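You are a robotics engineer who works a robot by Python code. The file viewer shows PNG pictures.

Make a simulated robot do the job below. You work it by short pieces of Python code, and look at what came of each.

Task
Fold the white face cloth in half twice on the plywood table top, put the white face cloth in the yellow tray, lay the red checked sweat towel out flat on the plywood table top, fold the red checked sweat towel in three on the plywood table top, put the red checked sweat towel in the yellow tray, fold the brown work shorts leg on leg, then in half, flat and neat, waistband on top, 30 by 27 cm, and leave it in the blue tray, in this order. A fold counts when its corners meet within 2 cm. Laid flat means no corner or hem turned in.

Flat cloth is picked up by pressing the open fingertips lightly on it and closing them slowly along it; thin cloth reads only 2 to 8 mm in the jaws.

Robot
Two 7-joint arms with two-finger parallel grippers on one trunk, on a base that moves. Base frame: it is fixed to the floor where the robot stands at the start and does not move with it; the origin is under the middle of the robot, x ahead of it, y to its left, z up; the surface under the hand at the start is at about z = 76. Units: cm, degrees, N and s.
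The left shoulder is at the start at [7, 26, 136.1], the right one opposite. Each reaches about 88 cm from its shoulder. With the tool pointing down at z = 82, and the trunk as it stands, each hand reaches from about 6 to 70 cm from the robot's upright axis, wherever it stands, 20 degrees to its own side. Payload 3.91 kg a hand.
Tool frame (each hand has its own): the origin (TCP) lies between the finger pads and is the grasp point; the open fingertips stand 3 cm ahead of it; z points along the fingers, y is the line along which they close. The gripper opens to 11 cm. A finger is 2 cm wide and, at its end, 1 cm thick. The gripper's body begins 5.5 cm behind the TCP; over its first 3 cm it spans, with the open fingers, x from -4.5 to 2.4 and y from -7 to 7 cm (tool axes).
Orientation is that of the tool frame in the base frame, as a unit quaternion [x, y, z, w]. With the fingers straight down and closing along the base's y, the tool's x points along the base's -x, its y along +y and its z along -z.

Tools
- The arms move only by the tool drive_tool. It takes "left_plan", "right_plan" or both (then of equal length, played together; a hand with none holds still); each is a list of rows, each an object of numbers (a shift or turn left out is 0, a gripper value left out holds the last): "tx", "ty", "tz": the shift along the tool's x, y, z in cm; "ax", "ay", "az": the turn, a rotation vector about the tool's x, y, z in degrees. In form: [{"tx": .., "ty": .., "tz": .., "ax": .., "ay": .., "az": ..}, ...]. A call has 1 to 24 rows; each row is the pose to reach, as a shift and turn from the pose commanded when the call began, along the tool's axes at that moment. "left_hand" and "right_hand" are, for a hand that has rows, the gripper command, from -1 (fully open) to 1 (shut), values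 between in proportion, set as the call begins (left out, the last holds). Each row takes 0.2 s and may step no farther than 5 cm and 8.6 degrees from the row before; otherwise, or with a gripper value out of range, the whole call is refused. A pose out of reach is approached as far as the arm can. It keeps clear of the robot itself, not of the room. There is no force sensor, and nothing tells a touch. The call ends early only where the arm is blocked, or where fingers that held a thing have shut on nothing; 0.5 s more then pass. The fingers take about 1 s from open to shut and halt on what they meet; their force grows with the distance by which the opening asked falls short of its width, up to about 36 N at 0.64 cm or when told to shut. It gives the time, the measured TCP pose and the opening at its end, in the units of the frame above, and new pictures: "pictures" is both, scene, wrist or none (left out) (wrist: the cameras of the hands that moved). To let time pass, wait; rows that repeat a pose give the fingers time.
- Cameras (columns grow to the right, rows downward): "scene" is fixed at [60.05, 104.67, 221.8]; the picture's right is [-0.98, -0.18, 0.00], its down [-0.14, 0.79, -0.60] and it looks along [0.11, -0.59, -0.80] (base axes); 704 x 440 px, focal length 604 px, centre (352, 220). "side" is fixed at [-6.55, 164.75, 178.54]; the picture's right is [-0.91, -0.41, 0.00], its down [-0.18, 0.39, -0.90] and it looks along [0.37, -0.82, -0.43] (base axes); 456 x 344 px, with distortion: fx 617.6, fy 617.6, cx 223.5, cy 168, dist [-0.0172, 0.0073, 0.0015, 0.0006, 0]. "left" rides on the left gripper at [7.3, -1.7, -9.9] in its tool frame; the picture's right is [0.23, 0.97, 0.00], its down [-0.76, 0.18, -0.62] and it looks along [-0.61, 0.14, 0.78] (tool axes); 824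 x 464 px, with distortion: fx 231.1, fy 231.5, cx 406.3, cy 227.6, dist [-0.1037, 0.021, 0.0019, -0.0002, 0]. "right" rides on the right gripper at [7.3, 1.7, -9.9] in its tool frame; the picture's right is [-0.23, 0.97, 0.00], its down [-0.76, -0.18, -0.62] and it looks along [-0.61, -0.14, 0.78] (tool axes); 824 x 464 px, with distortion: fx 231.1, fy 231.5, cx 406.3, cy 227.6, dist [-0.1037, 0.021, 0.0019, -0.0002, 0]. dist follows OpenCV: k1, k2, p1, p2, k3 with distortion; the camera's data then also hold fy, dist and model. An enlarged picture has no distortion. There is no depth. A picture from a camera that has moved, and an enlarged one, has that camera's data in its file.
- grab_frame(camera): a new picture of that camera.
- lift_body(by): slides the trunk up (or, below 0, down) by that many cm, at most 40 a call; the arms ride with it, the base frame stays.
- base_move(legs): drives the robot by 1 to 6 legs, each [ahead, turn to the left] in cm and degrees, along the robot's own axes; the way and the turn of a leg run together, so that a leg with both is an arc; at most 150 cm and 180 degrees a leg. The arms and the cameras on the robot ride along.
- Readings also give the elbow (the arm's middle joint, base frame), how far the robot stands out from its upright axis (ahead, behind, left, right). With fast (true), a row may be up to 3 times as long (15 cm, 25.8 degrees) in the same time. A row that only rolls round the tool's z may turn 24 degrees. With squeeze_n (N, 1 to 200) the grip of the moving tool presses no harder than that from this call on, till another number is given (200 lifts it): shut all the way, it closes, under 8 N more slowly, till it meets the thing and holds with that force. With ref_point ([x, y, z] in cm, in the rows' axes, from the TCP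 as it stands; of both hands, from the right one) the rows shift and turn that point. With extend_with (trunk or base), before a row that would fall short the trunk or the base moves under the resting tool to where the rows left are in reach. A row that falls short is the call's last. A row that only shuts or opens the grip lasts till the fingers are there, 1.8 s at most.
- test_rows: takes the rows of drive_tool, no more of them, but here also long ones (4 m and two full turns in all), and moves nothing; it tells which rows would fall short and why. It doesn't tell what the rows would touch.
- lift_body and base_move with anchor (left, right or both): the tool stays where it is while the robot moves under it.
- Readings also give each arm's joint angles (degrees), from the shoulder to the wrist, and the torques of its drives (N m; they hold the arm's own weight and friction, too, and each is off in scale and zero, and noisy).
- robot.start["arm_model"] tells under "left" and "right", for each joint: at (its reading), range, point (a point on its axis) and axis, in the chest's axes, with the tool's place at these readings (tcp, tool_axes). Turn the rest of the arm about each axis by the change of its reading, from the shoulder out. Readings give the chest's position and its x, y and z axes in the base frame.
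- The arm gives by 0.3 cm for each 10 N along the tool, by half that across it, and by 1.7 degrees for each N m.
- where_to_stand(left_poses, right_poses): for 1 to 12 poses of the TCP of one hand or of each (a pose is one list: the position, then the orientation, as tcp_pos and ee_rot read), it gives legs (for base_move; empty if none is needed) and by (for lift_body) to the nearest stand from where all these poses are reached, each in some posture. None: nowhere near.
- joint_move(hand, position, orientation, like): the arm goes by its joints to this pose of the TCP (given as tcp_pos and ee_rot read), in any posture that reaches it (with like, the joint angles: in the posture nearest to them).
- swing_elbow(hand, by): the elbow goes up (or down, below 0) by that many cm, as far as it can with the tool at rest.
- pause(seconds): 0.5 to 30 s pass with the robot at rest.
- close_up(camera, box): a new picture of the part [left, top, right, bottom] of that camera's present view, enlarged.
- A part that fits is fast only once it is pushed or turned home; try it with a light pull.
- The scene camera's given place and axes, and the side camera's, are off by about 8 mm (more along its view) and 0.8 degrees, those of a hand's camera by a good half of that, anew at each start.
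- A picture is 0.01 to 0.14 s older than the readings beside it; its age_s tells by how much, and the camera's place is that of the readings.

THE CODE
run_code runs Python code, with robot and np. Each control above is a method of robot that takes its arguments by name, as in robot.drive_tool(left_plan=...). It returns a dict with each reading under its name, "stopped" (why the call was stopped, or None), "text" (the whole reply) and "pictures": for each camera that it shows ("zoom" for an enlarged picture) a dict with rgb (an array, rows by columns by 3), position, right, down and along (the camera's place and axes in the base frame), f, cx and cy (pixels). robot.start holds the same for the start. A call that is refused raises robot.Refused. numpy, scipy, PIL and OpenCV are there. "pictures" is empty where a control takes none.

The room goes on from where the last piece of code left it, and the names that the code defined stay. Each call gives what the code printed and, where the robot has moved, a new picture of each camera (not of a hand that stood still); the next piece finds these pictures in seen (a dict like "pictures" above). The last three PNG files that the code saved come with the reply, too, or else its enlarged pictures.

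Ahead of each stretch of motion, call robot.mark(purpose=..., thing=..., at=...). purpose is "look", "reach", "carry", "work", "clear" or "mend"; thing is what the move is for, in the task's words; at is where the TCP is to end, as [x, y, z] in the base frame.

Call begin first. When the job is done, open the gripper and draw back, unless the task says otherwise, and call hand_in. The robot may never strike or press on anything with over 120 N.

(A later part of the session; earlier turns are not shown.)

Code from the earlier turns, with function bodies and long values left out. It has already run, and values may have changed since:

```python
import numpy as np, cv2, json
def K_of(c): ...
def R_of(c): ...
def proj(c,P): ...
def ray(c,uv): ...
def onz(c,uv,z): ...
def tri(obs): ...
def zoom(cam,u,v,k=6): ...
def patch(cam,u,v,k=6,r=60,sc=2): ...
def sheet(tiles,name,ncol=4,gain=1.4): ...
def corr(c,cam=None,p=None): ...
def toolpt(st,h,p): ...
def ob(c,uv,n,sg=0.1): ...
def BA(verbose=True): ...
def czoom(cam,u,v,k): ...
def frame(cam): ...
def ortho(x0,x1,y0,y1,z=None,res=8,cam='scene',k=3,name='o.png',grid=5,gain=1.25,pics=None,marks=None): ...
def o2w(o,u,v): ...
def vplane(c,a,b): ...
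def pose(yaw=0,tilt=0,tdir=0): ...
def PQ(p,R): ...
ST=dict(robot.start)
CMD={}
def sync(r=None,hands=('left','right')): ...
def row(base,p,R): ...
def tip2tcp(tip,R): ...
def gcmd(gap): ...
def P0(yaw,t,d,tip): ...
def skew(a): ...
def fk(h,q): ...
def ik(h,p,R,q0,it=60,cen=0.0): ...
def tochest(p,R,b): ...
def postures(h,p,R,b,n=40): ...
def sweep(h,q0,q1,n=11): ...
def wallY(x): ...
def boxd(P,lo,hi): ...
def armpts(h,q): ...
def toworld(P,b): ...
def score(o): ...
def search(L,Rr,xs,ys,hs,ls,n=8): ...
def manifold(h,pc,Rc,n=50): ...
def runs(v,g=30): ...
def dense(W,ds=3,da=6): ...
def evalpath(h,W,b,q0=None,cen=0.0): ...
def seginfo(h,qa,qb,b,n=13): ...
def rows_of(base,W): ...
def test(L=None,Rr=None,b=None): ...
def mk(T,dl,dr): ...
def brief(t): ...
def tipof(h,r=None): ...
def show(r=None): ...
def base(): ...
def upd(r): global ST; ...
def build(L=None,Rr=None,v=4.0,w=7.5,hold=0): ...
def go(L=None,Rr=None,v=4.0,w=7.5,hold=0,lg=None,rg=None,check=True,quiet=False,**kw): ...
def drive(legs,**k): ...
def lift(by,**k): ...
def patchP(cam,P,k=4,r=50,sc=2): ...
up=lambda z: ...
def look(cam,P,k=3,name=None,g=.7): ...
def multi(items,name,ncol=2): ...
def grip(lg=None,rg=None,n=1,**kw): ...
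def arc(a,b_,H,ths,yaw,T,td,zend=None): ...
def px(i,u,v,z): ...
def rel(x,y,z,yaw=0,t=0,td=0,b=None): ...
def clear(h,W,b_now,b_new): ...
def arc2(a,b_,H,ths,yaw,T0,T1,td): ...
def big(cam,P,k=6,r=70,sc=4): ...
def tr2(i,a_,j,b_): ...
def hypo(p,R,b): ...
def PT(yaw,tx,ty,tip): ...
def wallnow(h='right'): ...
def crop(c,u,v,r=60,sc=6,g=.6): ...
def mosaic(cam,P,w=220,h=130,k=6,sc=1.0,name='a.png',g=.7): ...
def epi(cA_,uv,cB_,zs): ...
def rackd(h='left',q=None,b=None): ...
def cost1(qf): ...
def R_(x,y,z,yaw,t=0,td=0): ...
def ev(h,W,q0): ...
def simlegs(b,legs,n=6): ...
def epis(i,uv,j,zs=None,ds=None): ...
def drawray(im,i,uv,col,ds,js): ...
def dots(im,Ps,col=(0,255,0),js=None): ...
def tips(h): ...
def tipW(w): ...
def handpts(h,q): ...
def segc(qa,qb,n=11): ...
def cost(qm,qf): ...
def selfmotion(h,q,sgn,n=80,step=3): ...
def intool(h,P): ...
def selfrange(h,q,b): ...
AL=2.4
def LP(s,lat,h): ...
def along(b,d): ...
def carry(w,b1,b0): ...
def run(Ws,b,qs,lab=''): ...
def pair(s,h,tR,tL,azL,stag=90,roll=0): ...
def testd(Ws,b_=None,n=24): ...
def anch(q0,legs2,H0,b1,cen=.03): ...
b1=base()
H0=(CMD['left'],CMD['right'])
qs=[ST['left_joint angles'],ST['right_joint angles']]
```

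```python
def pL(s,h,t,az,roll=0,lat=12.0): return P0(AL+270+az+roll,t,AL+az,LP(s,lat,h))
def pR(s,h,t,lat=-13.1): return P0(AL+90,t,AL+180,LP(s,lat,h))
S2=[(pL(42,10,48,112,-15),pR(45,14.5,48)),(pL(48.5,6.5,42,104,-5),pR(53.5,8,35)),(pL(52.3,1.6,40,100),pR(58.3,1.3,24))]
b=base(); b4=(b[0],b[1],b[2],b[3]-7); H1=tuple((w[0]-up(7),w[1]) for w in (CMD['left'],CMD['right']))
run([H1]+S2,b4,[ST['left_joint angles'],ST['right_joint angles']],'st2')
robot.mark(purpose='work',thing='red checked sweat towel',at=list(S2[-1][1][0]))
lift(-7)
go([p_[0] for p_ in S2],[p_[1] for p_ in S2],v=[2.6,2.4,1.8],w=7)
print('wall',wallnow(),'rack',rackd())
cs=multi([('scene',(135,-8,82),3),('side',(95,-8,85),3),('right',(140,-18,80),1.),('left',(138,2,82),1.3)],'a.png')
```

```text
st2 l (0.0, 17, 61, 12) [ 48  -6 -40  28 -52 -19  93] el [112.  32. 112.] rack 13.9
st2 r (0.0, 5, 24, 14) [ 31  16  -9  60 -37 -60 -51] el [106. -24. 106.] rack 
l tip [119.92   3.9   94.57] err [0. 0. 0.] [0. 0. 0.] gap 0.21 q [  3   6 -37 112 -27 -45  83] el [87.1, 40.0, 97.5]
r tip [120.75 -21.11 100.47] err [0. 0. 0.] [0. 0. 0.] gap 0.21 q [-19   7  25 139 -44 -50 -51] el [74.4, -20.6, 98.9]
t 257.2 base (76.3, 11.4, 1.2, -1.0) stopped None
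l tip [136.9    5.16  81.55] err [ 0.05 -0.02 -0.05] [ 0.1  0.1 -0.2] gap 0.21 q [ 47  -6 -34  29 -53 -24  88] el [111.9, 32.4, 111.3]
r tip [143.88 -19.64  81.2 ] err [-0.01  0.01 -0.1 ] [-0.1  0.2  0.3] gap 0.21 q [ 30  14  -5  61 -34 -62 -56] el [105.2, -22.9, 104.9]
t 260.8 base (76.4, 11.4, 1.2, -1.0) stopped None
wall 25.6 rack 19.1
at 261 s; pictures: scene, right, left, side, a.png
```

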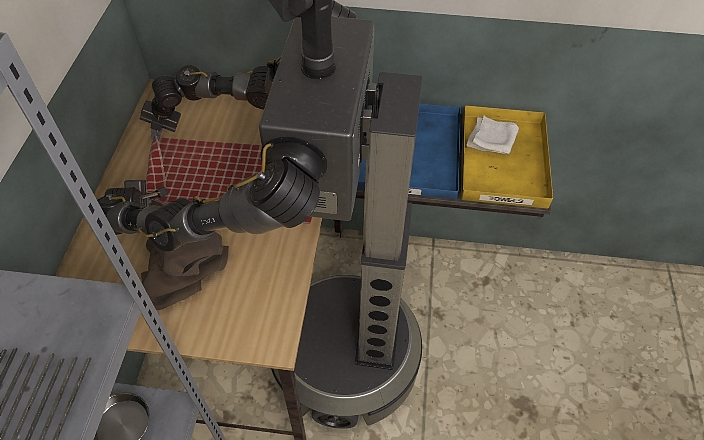

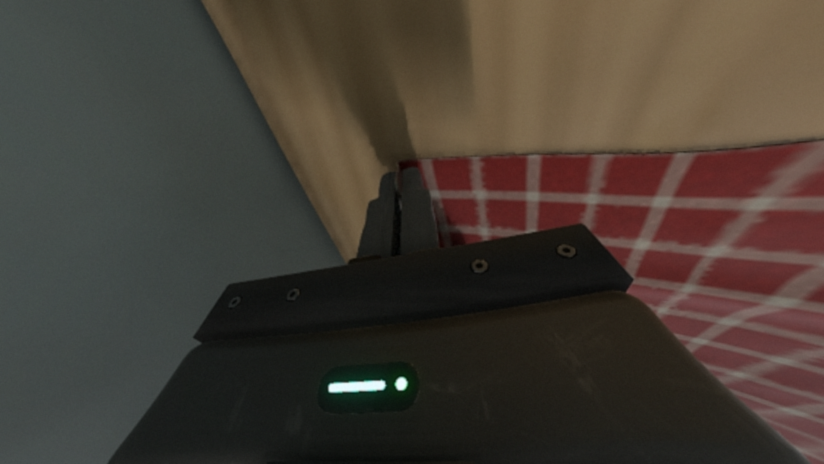

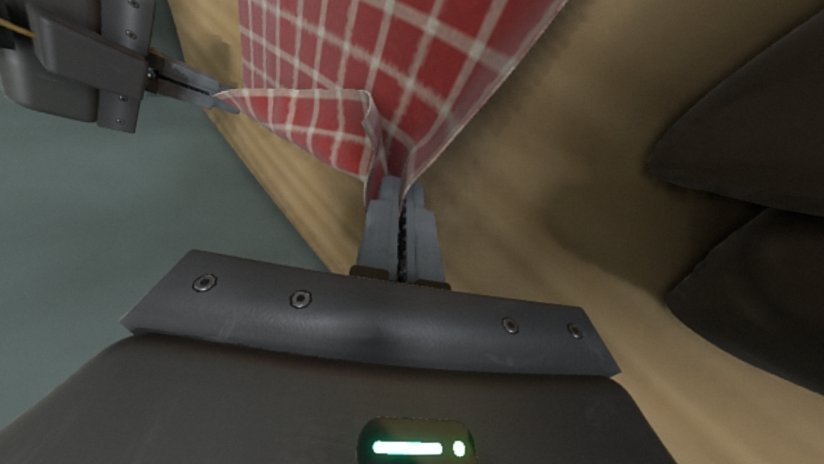

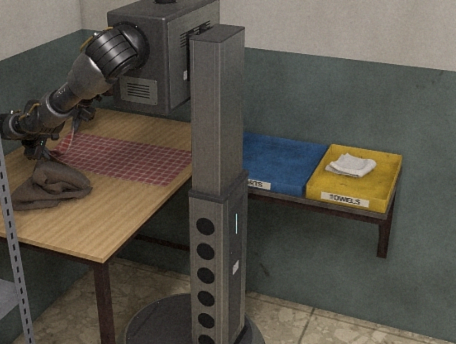

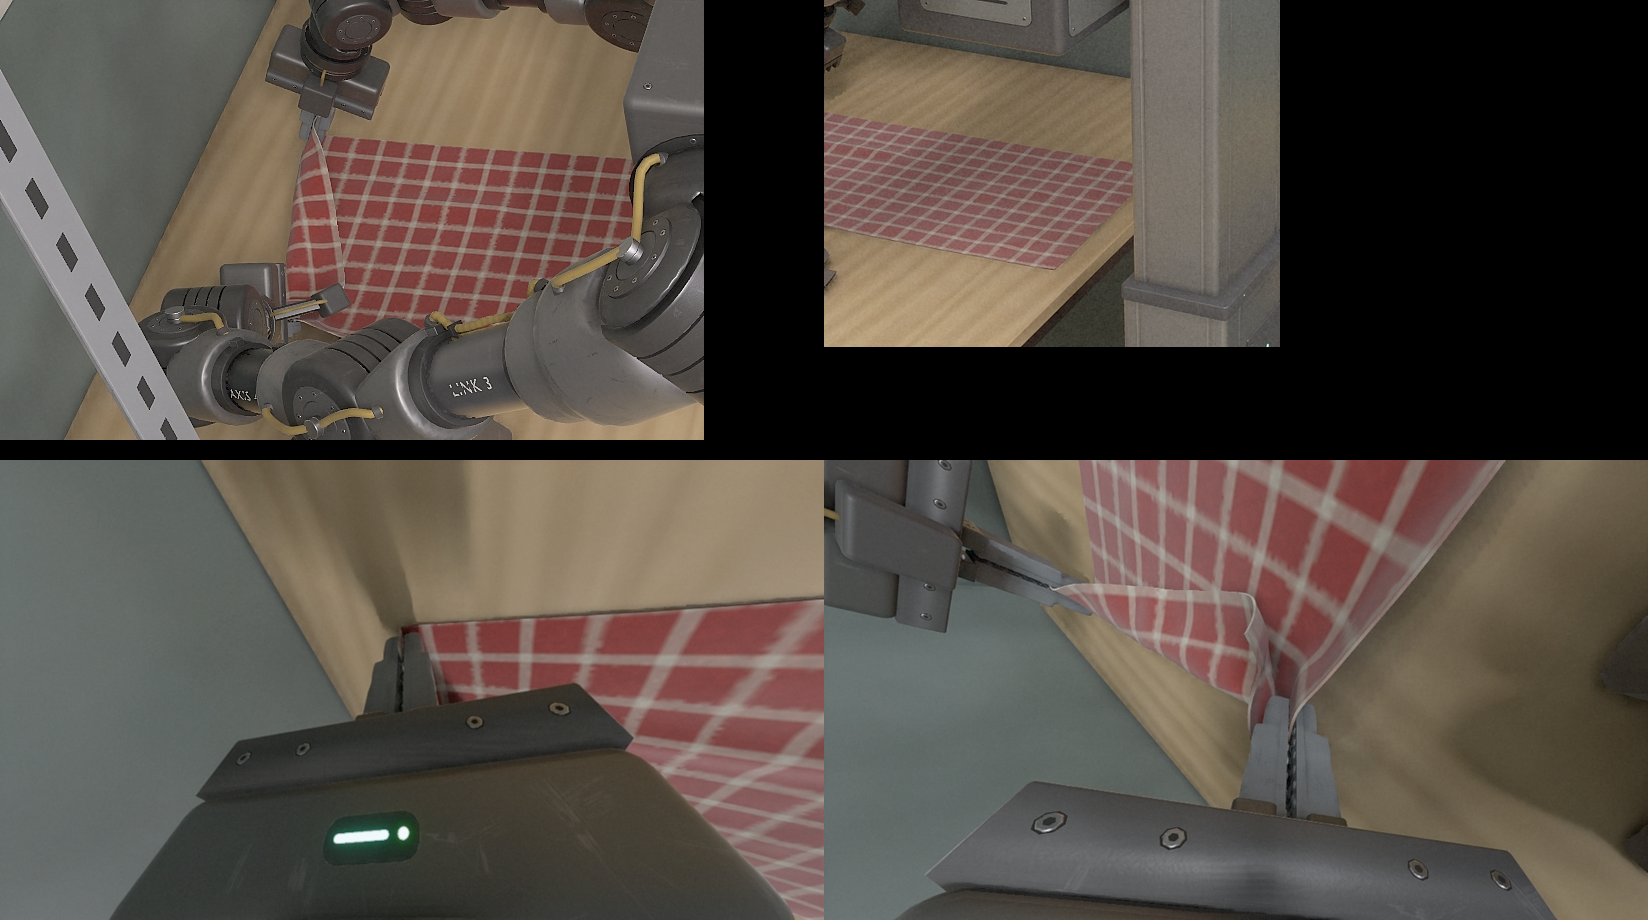

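```python
b=base()
WL=[pL(52.4,2.0,41,101),pL(55.5,2.2,45,115),pL(58.5,2.4,50,128)]
WR=[CMD['right'],pR(58.4,1.1,19),pR(58.5,1.0,15)]
run([(CMD['left'],CMD['right'])]+list(zip(WL,WR)),b,[ST['left_joint angles'],ST['right_joint angles']])
print(test(WL,WR))
```

```text
l (0.0, 17, 61, 11) [ 36  -6 -31  44 -28 -23  98] el [107.  33. 106.] rack 18.3
 r (0.0, 36, 26, 16) [ 38  13  -5  49 -38 -67 -56] el [109. -22. 108.] rack 
every row is in reach
at 261 s; pictures: scene, side
```

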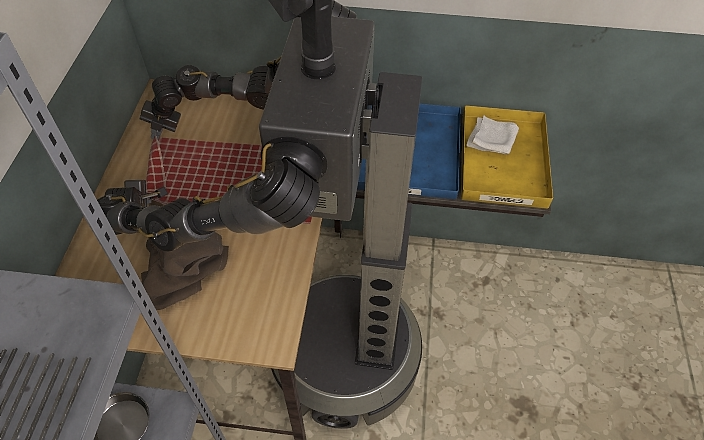

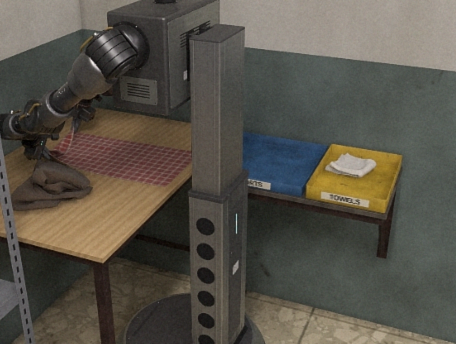

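```python
robot.mark(purpose='work',thing='red checked sweat towel',at=list(WL[-1][0]))
go(WL,WR,v=[0.2,1.5,1.5],w=6,lg=1.7)
cs=multi([('scene',(138,-8,82),4),('side',(135,-8,82),4),('right',(140,-10,80),1.),('left',(141,0,82),1.3)],'a.png')
```

```text
l tip [143.02   5.49  82.37] err [-0.03  0.04 -0.03] [ 0.1 -0.1  0. ] gap 1.7 q [ 36  -6 -28  43 -28 -24  96] el [106.9, 32.4, 106.3]
r tip [144.1  -19.54  81.02] err [0.01 0.1  0.02] [-0.2  0.   0.2] gap 0.21 q [ 38  12  -4  50 -37 -68 -58] el [109.0, -21.7, 107.6]
t 263.1 base (76.3, 11.5, 1.2, -1.0) stopped None
at 264 s; pictures: scene, right, left, side, a.png
```

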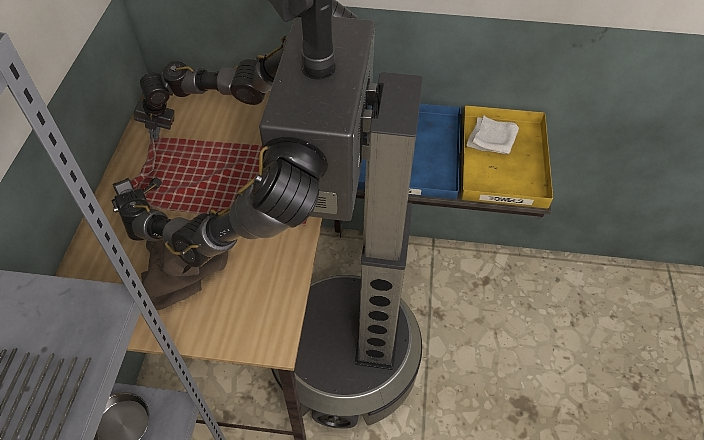

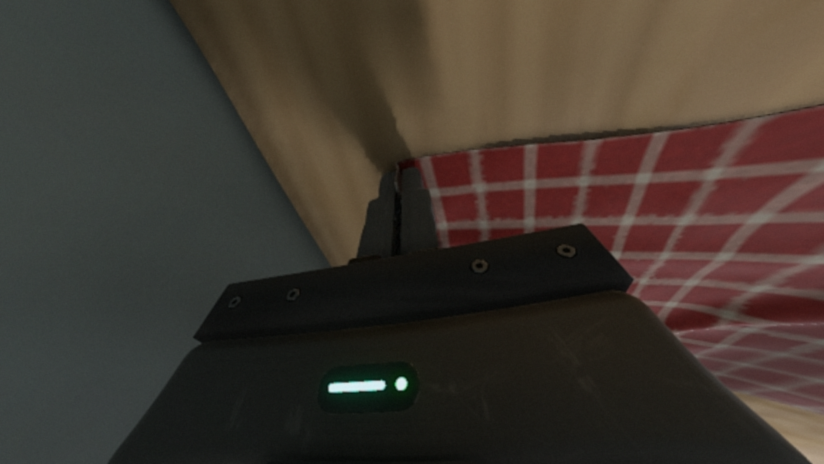

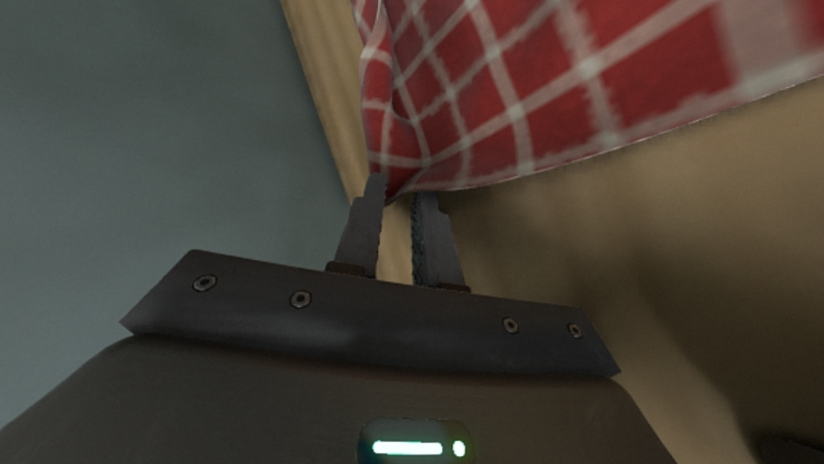

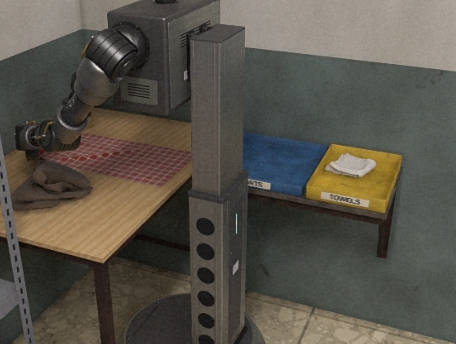

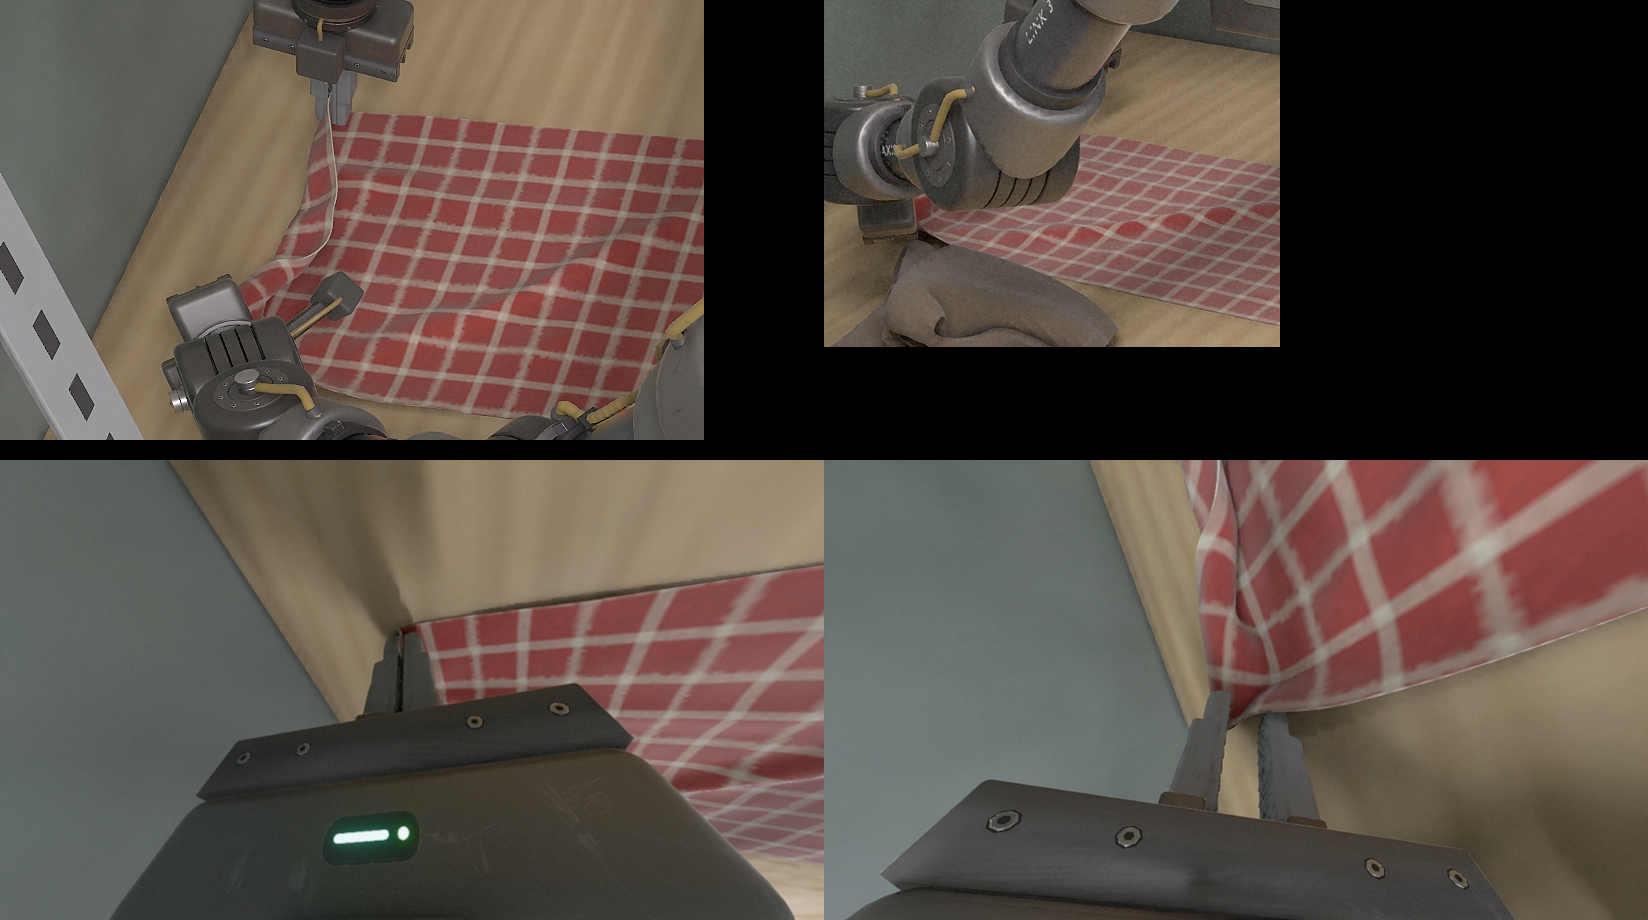

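```python
cL=mosaic('left',tipof('left')+[0,-3,0],w=220,h=200,k=5,sc=1.0,name='a.png',g=.55)
cC=mosaic('scene',(141,-3,82),w=80,h=80,k=6,sc=2,name='b.png')
o=ortho(80,158,-35,20,res=12,name='c.png')
```

```text
at 264 s; pictures: a.png, b.png, c.png
```

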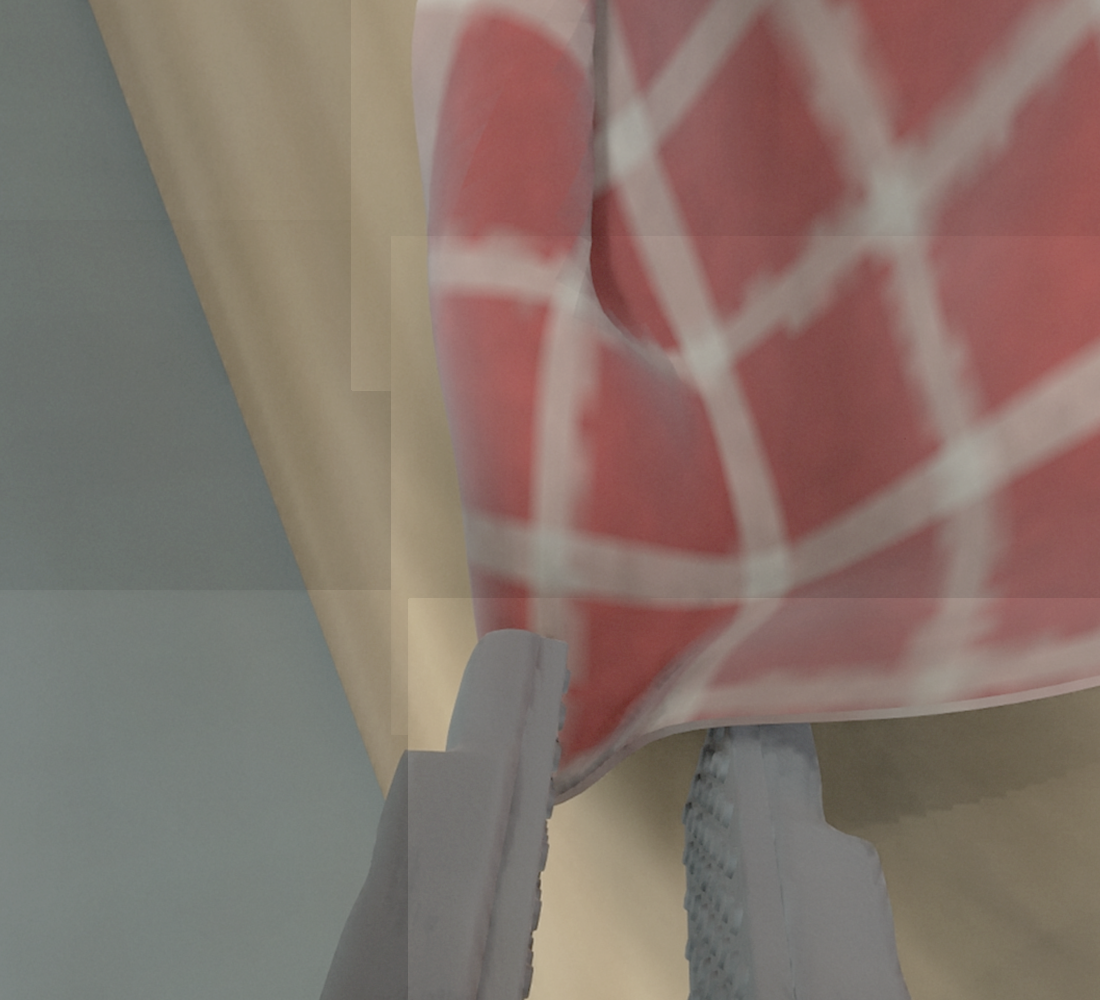

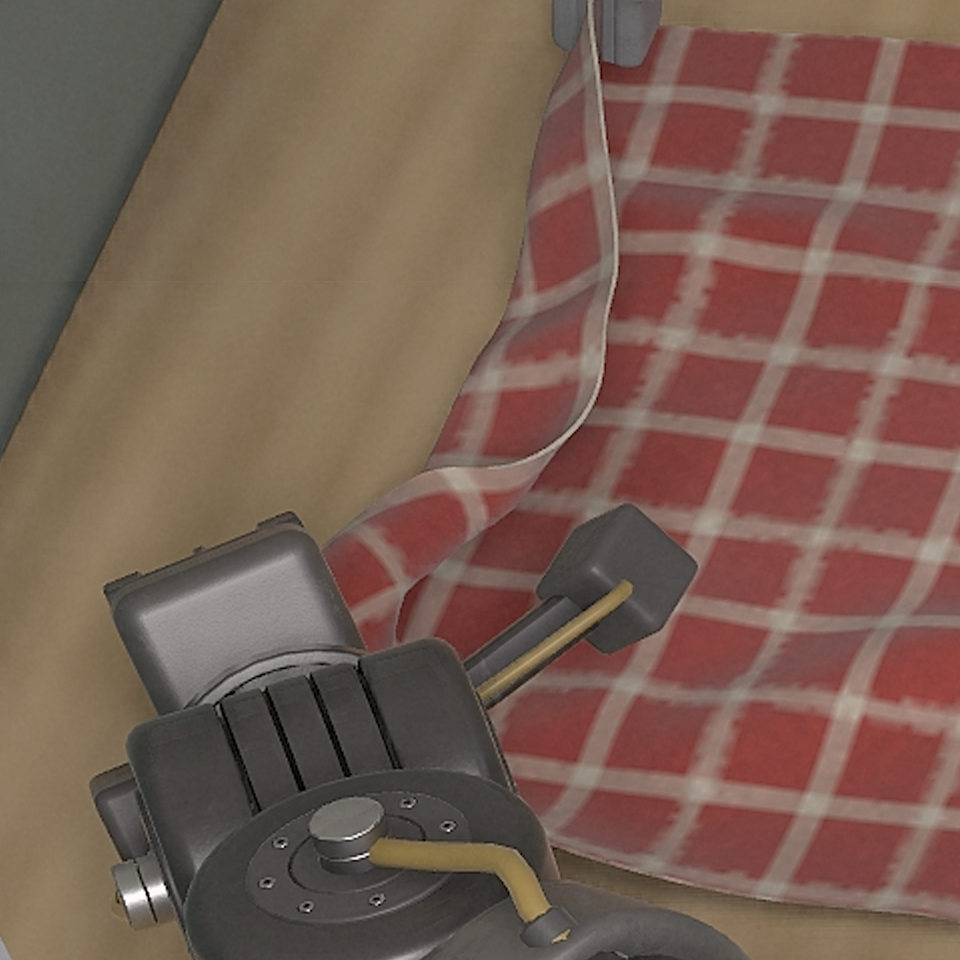

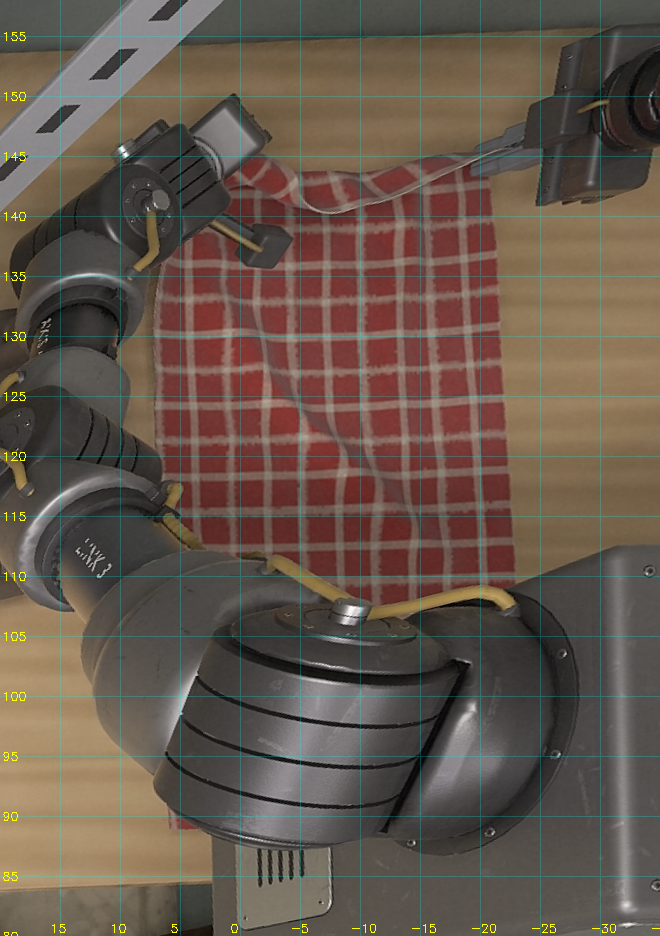

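```python
WL=[pL(58.3,2.2,50,128,lat=14.6),pL(55.5,8,38,130,-25,lat=16.5)]
robot.mark(purpose='clear',thing='red checked sweat towel',at=list(WL[-1][0]))
go(WL,None,v=[1.2,3],w=7.5,lg=2.4)
cs=multi([('scene',(138,-8,82),4),('side',(125,-8,82),3),('right',(140,-10,80),1.),('left',(141,0,82),1.3)],'a.png')
```

```text
l tip [139.91   9.92  87.96] err [ 0.05  0.12 -0.05] [-0.2 -0.2  0.1] gap 2.39 q [ 37   2 -34  67 -46 -47  99] el [107.4, 37.7, 106.3]
r tip [144.08 -19.54  81.02] err [-0.01  0.1   0.02] [-0.2  0.   0.2] gap 0.21 q [ 38  12  -4  50 -37 -68 -58] el [109.0, -21.7, 107.7]
t 265.8 base (76.3, 11.5, 1.2, -1.0) stopped None
at 266 s; pictures: scene, left, side, a.png
```

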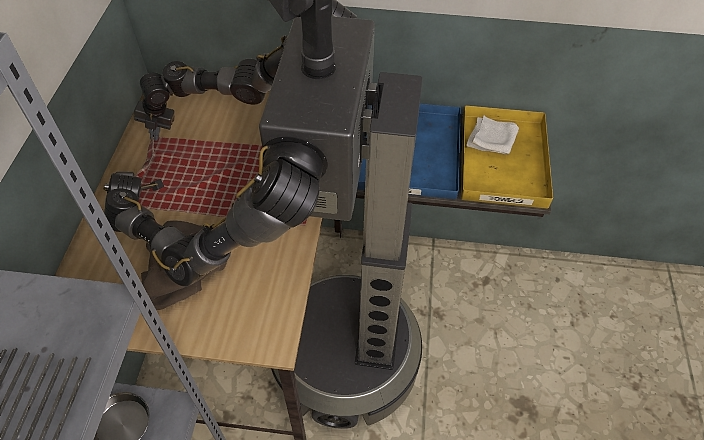

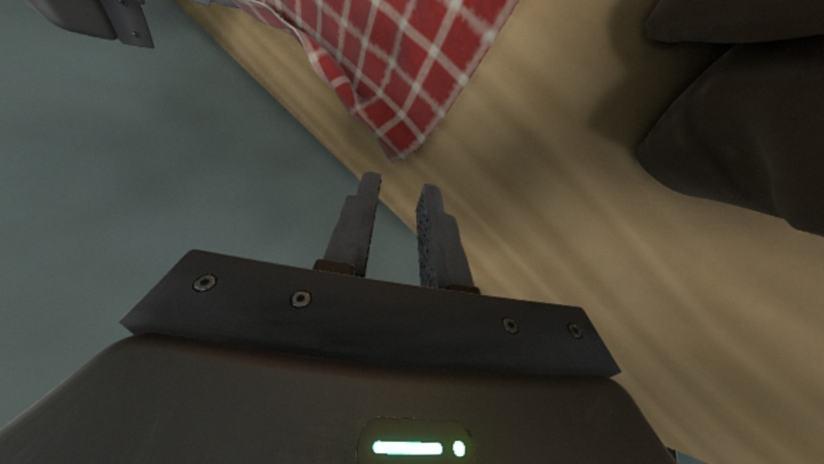

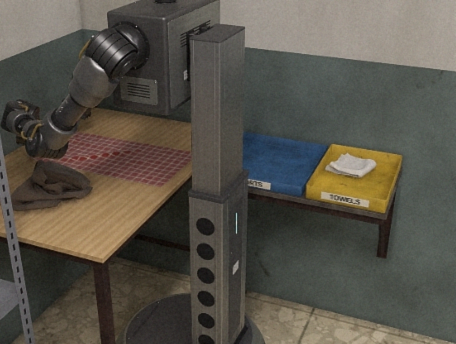

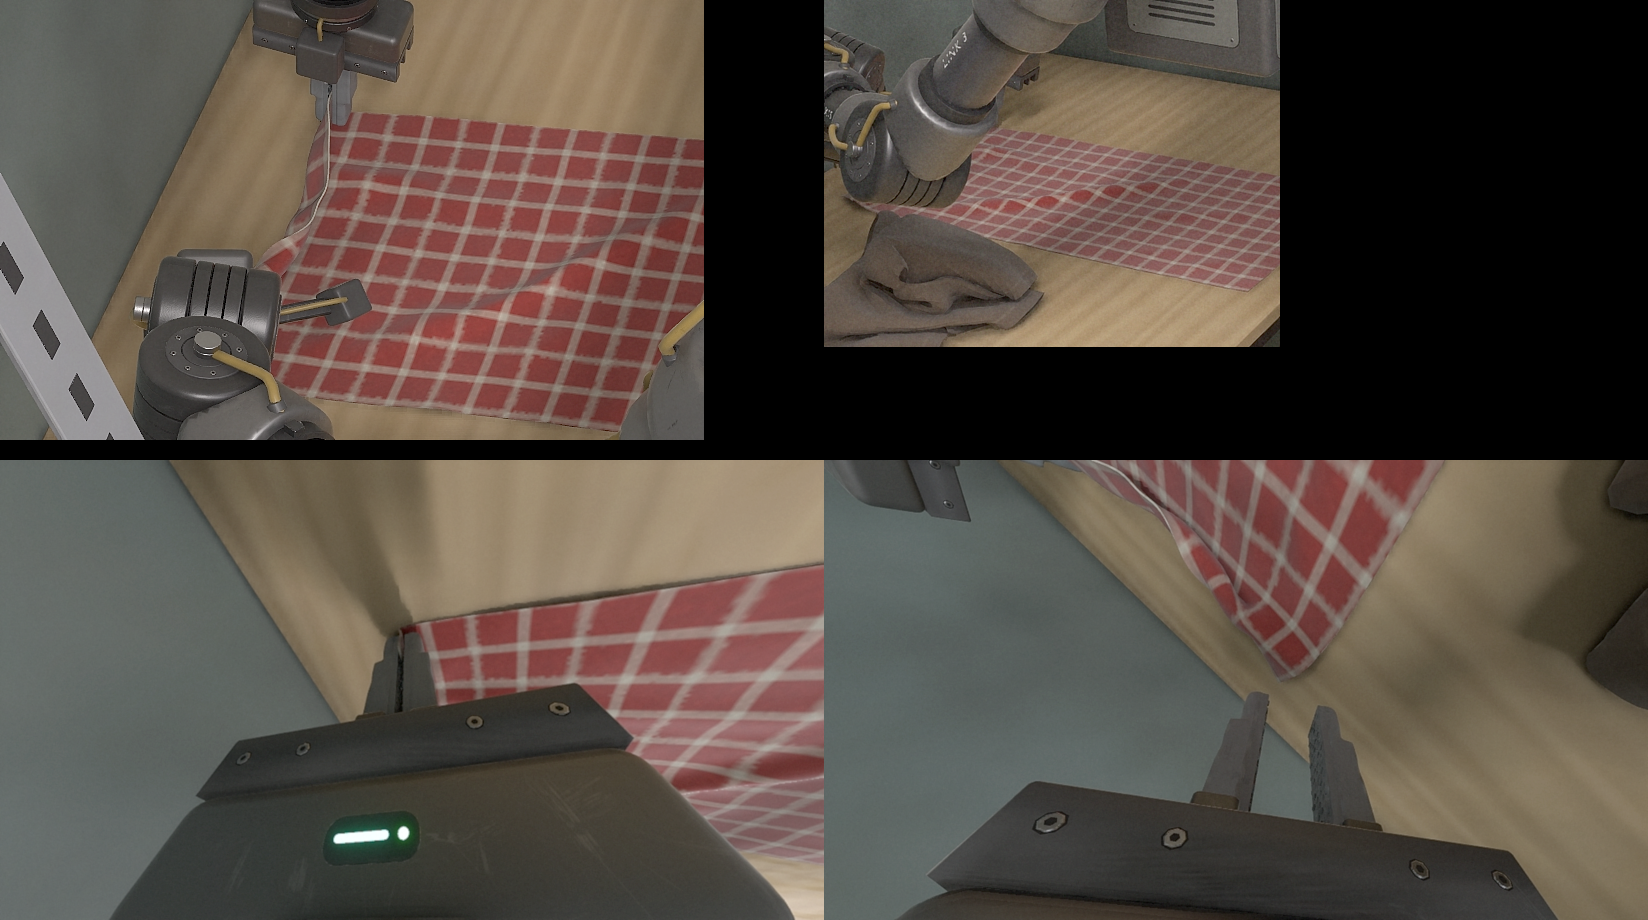

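```python
WR=[pR(59.9,1.0,15,lat=-14.7)]
robot.mark(purpose='work',thing='red checked sweat towel',at=list(WR[-1][0]))
go(None,WR,v=0.7,w=6,quiet=True)
cs=multi([('scene',(130,-8,82),3),('side',(120,-8,82),3),('right',(125,-12,80),1.)],'a.png')
```

```text
at 267 s; pictures: scene, right, side, a.png
```

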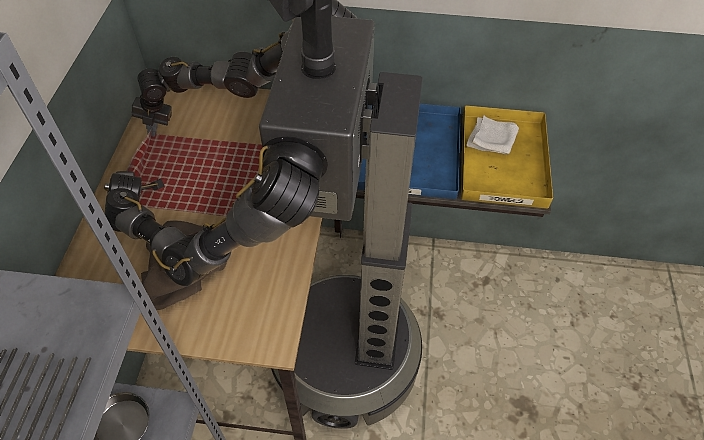

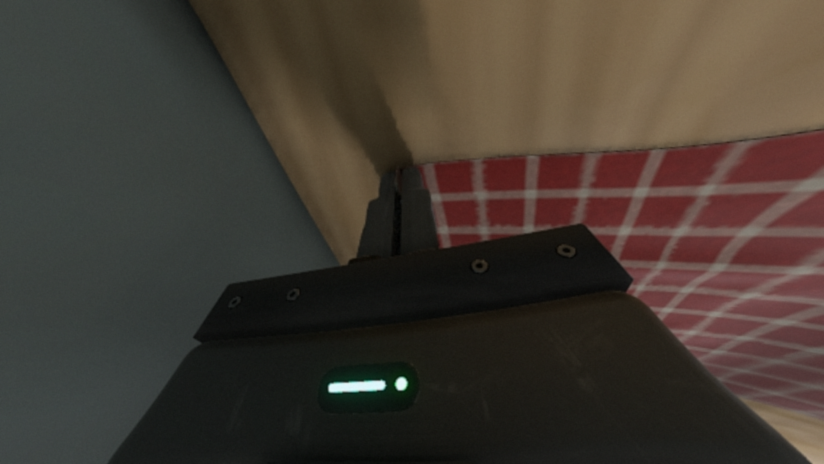

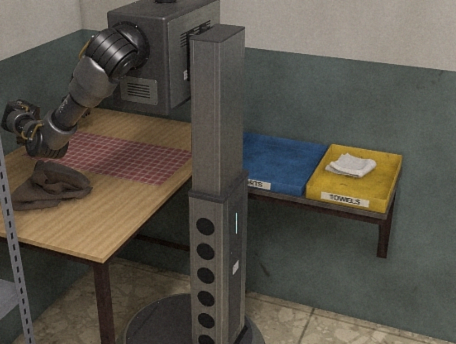

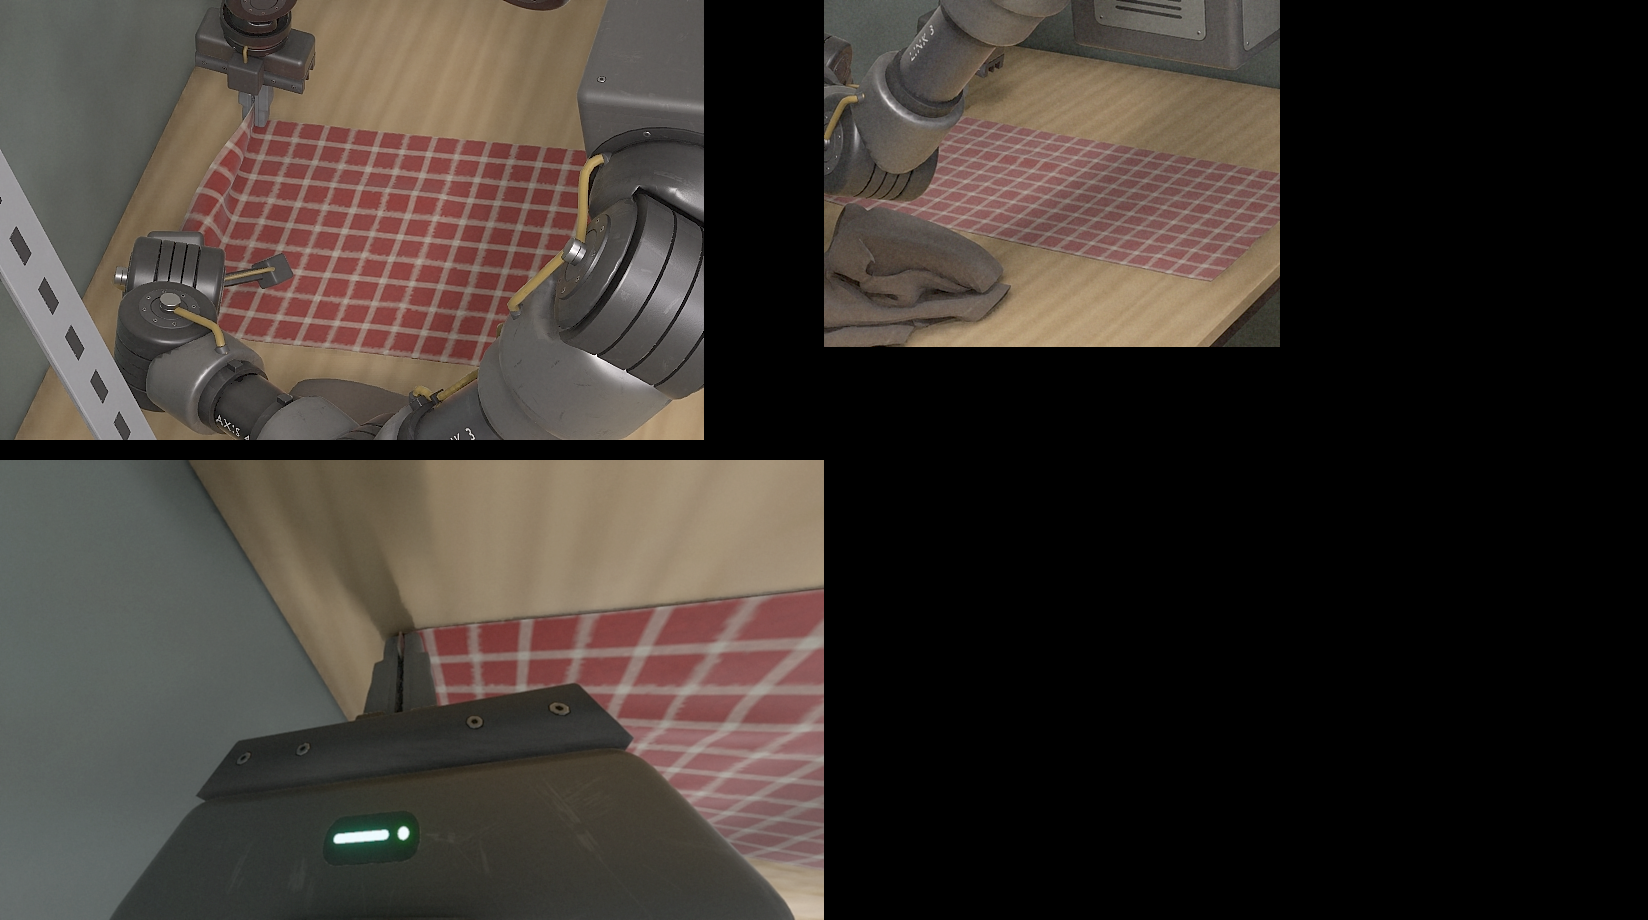

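```python
WR=[pR(60.0,1.3,15,lat=-14.7),pR(60.2,5.5,15,lat=-15),pR(49,12,15,lat=-14)]
WL=[CMD['left'],P0(355,30,135,(138,9,91)),P0(285,14,160,(131,5,93))]
run([(CMD['left'],CMD['right'])]+list(zip(WL,WR)),base(),[ST['left_joint angles'],ST['right_joint angles']])
robot.mark(purpose='clear',thing='red checked sweat towel',at=list(WR[-1][0]))
go(WL,WR,v=[0.12,2,3.5],w=8,rg=4.2,lg=4.2)
cs=multi([('scene',(130,-8,82),3),('side',(120,-8,82),3),('right',(138,-12,80),1.),('left',(138,0,80),1.)],'a.png')
o=ortho(80,158,-35,20,res=12,name='c.png')
```

```text
l (0.0, 6, 56, 13) [ 71  -8 -86  66 -78 -30  82] el [118.  30. 123.] rack 14.9
 r (0.0, 7, 23, 10) [  30   -8   38   92  -59 -108  -69] el [105. -11. 104.] rack 
l tip [130.99   4.97  92.98] err [-0.02 -0.02 -0.02] [-0.3 -0.2 -0. ] gap 4.2 q [ 65  -8 -74  63 -84 -41  76] el [116.8, 29.9, 120.3]
r tip [134.67 -20.93  91.92] err [ 0.02  0.01 -0.08] [-0.1 -0.   0.2] gap 4.2 q [  31   -9   41   91  -65 -109  -66] el [105.4, -10.1, 104.2]
t 270.8 base (76.3, 11.4, 1.2, -1.0) stopped None
at 271 s; pictures: scene, right, left, side, a.png, c.png
```

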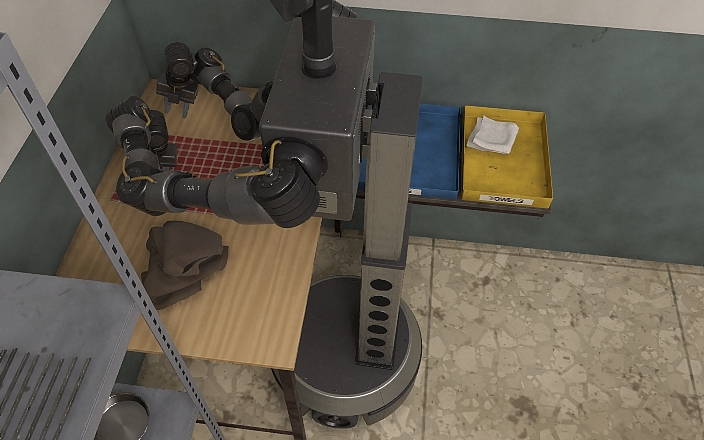

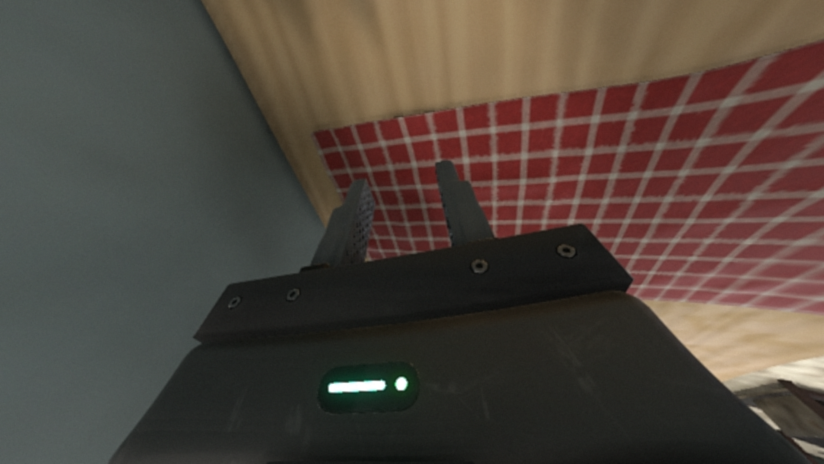

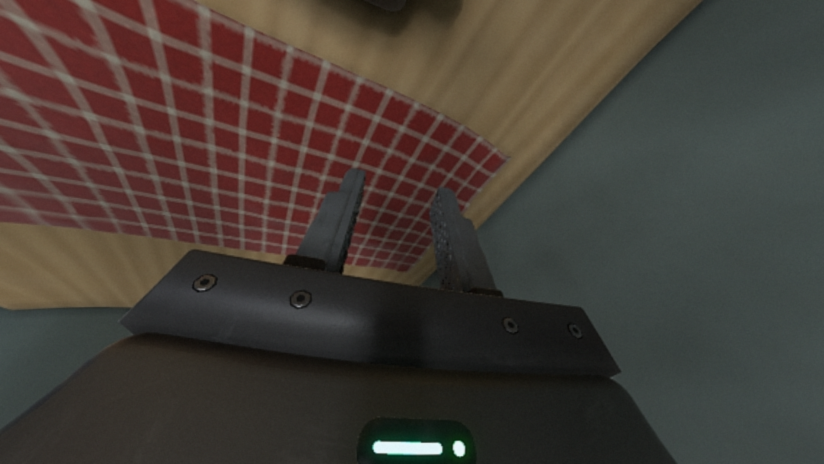

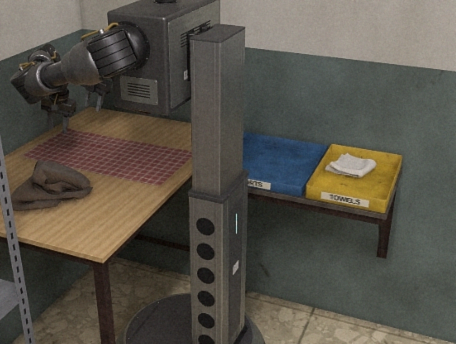

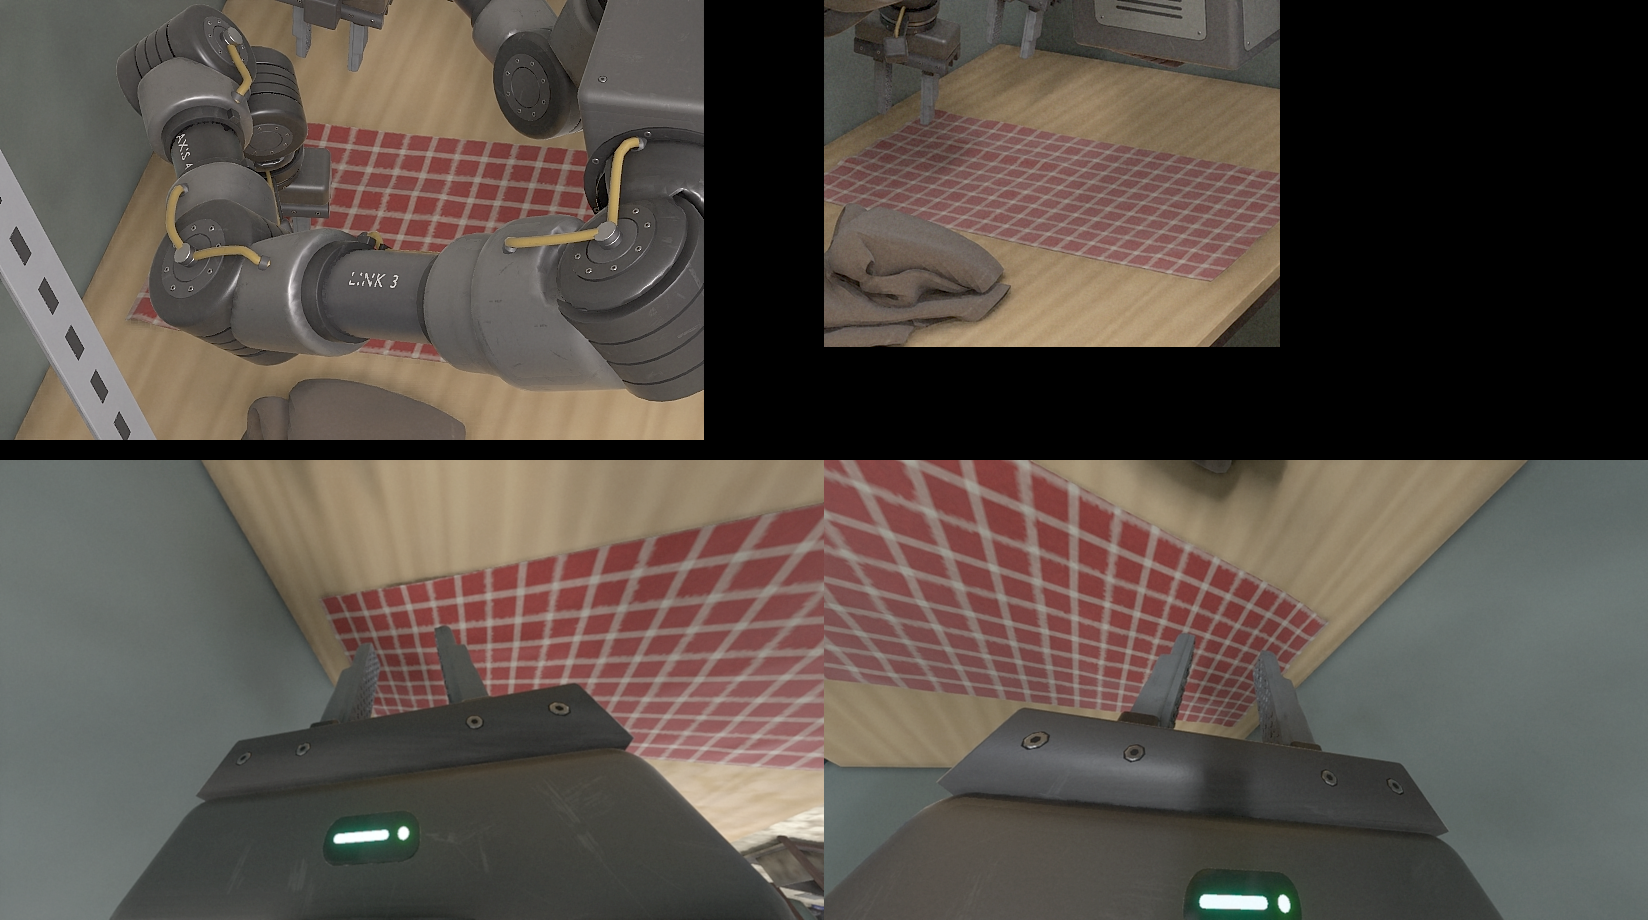

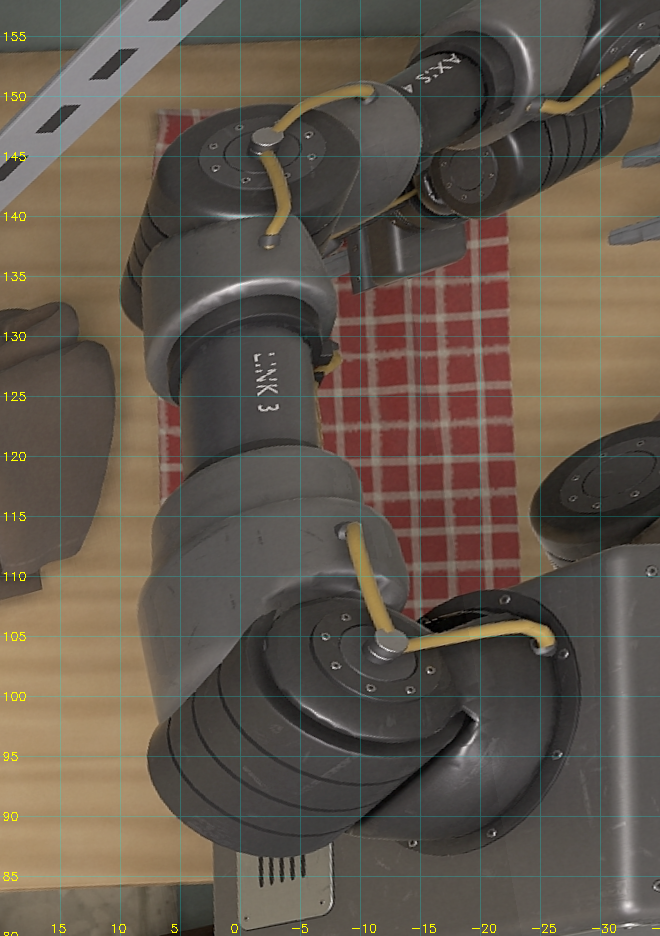

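```python
cs=multi([('right',(149,-22,80),4),('left',(149,7,80),4),('side',(149,7,80),6),('side',(90,5,80),6),('side',(149,-22,80),6),('scene',(149,7,80),6)],'a.png')
o=ortho(80,158,-35,20,z=80.2,res=12,cam='side',name='c.png')
```

```text
at 271 s; pictures: a.png, c.png
```

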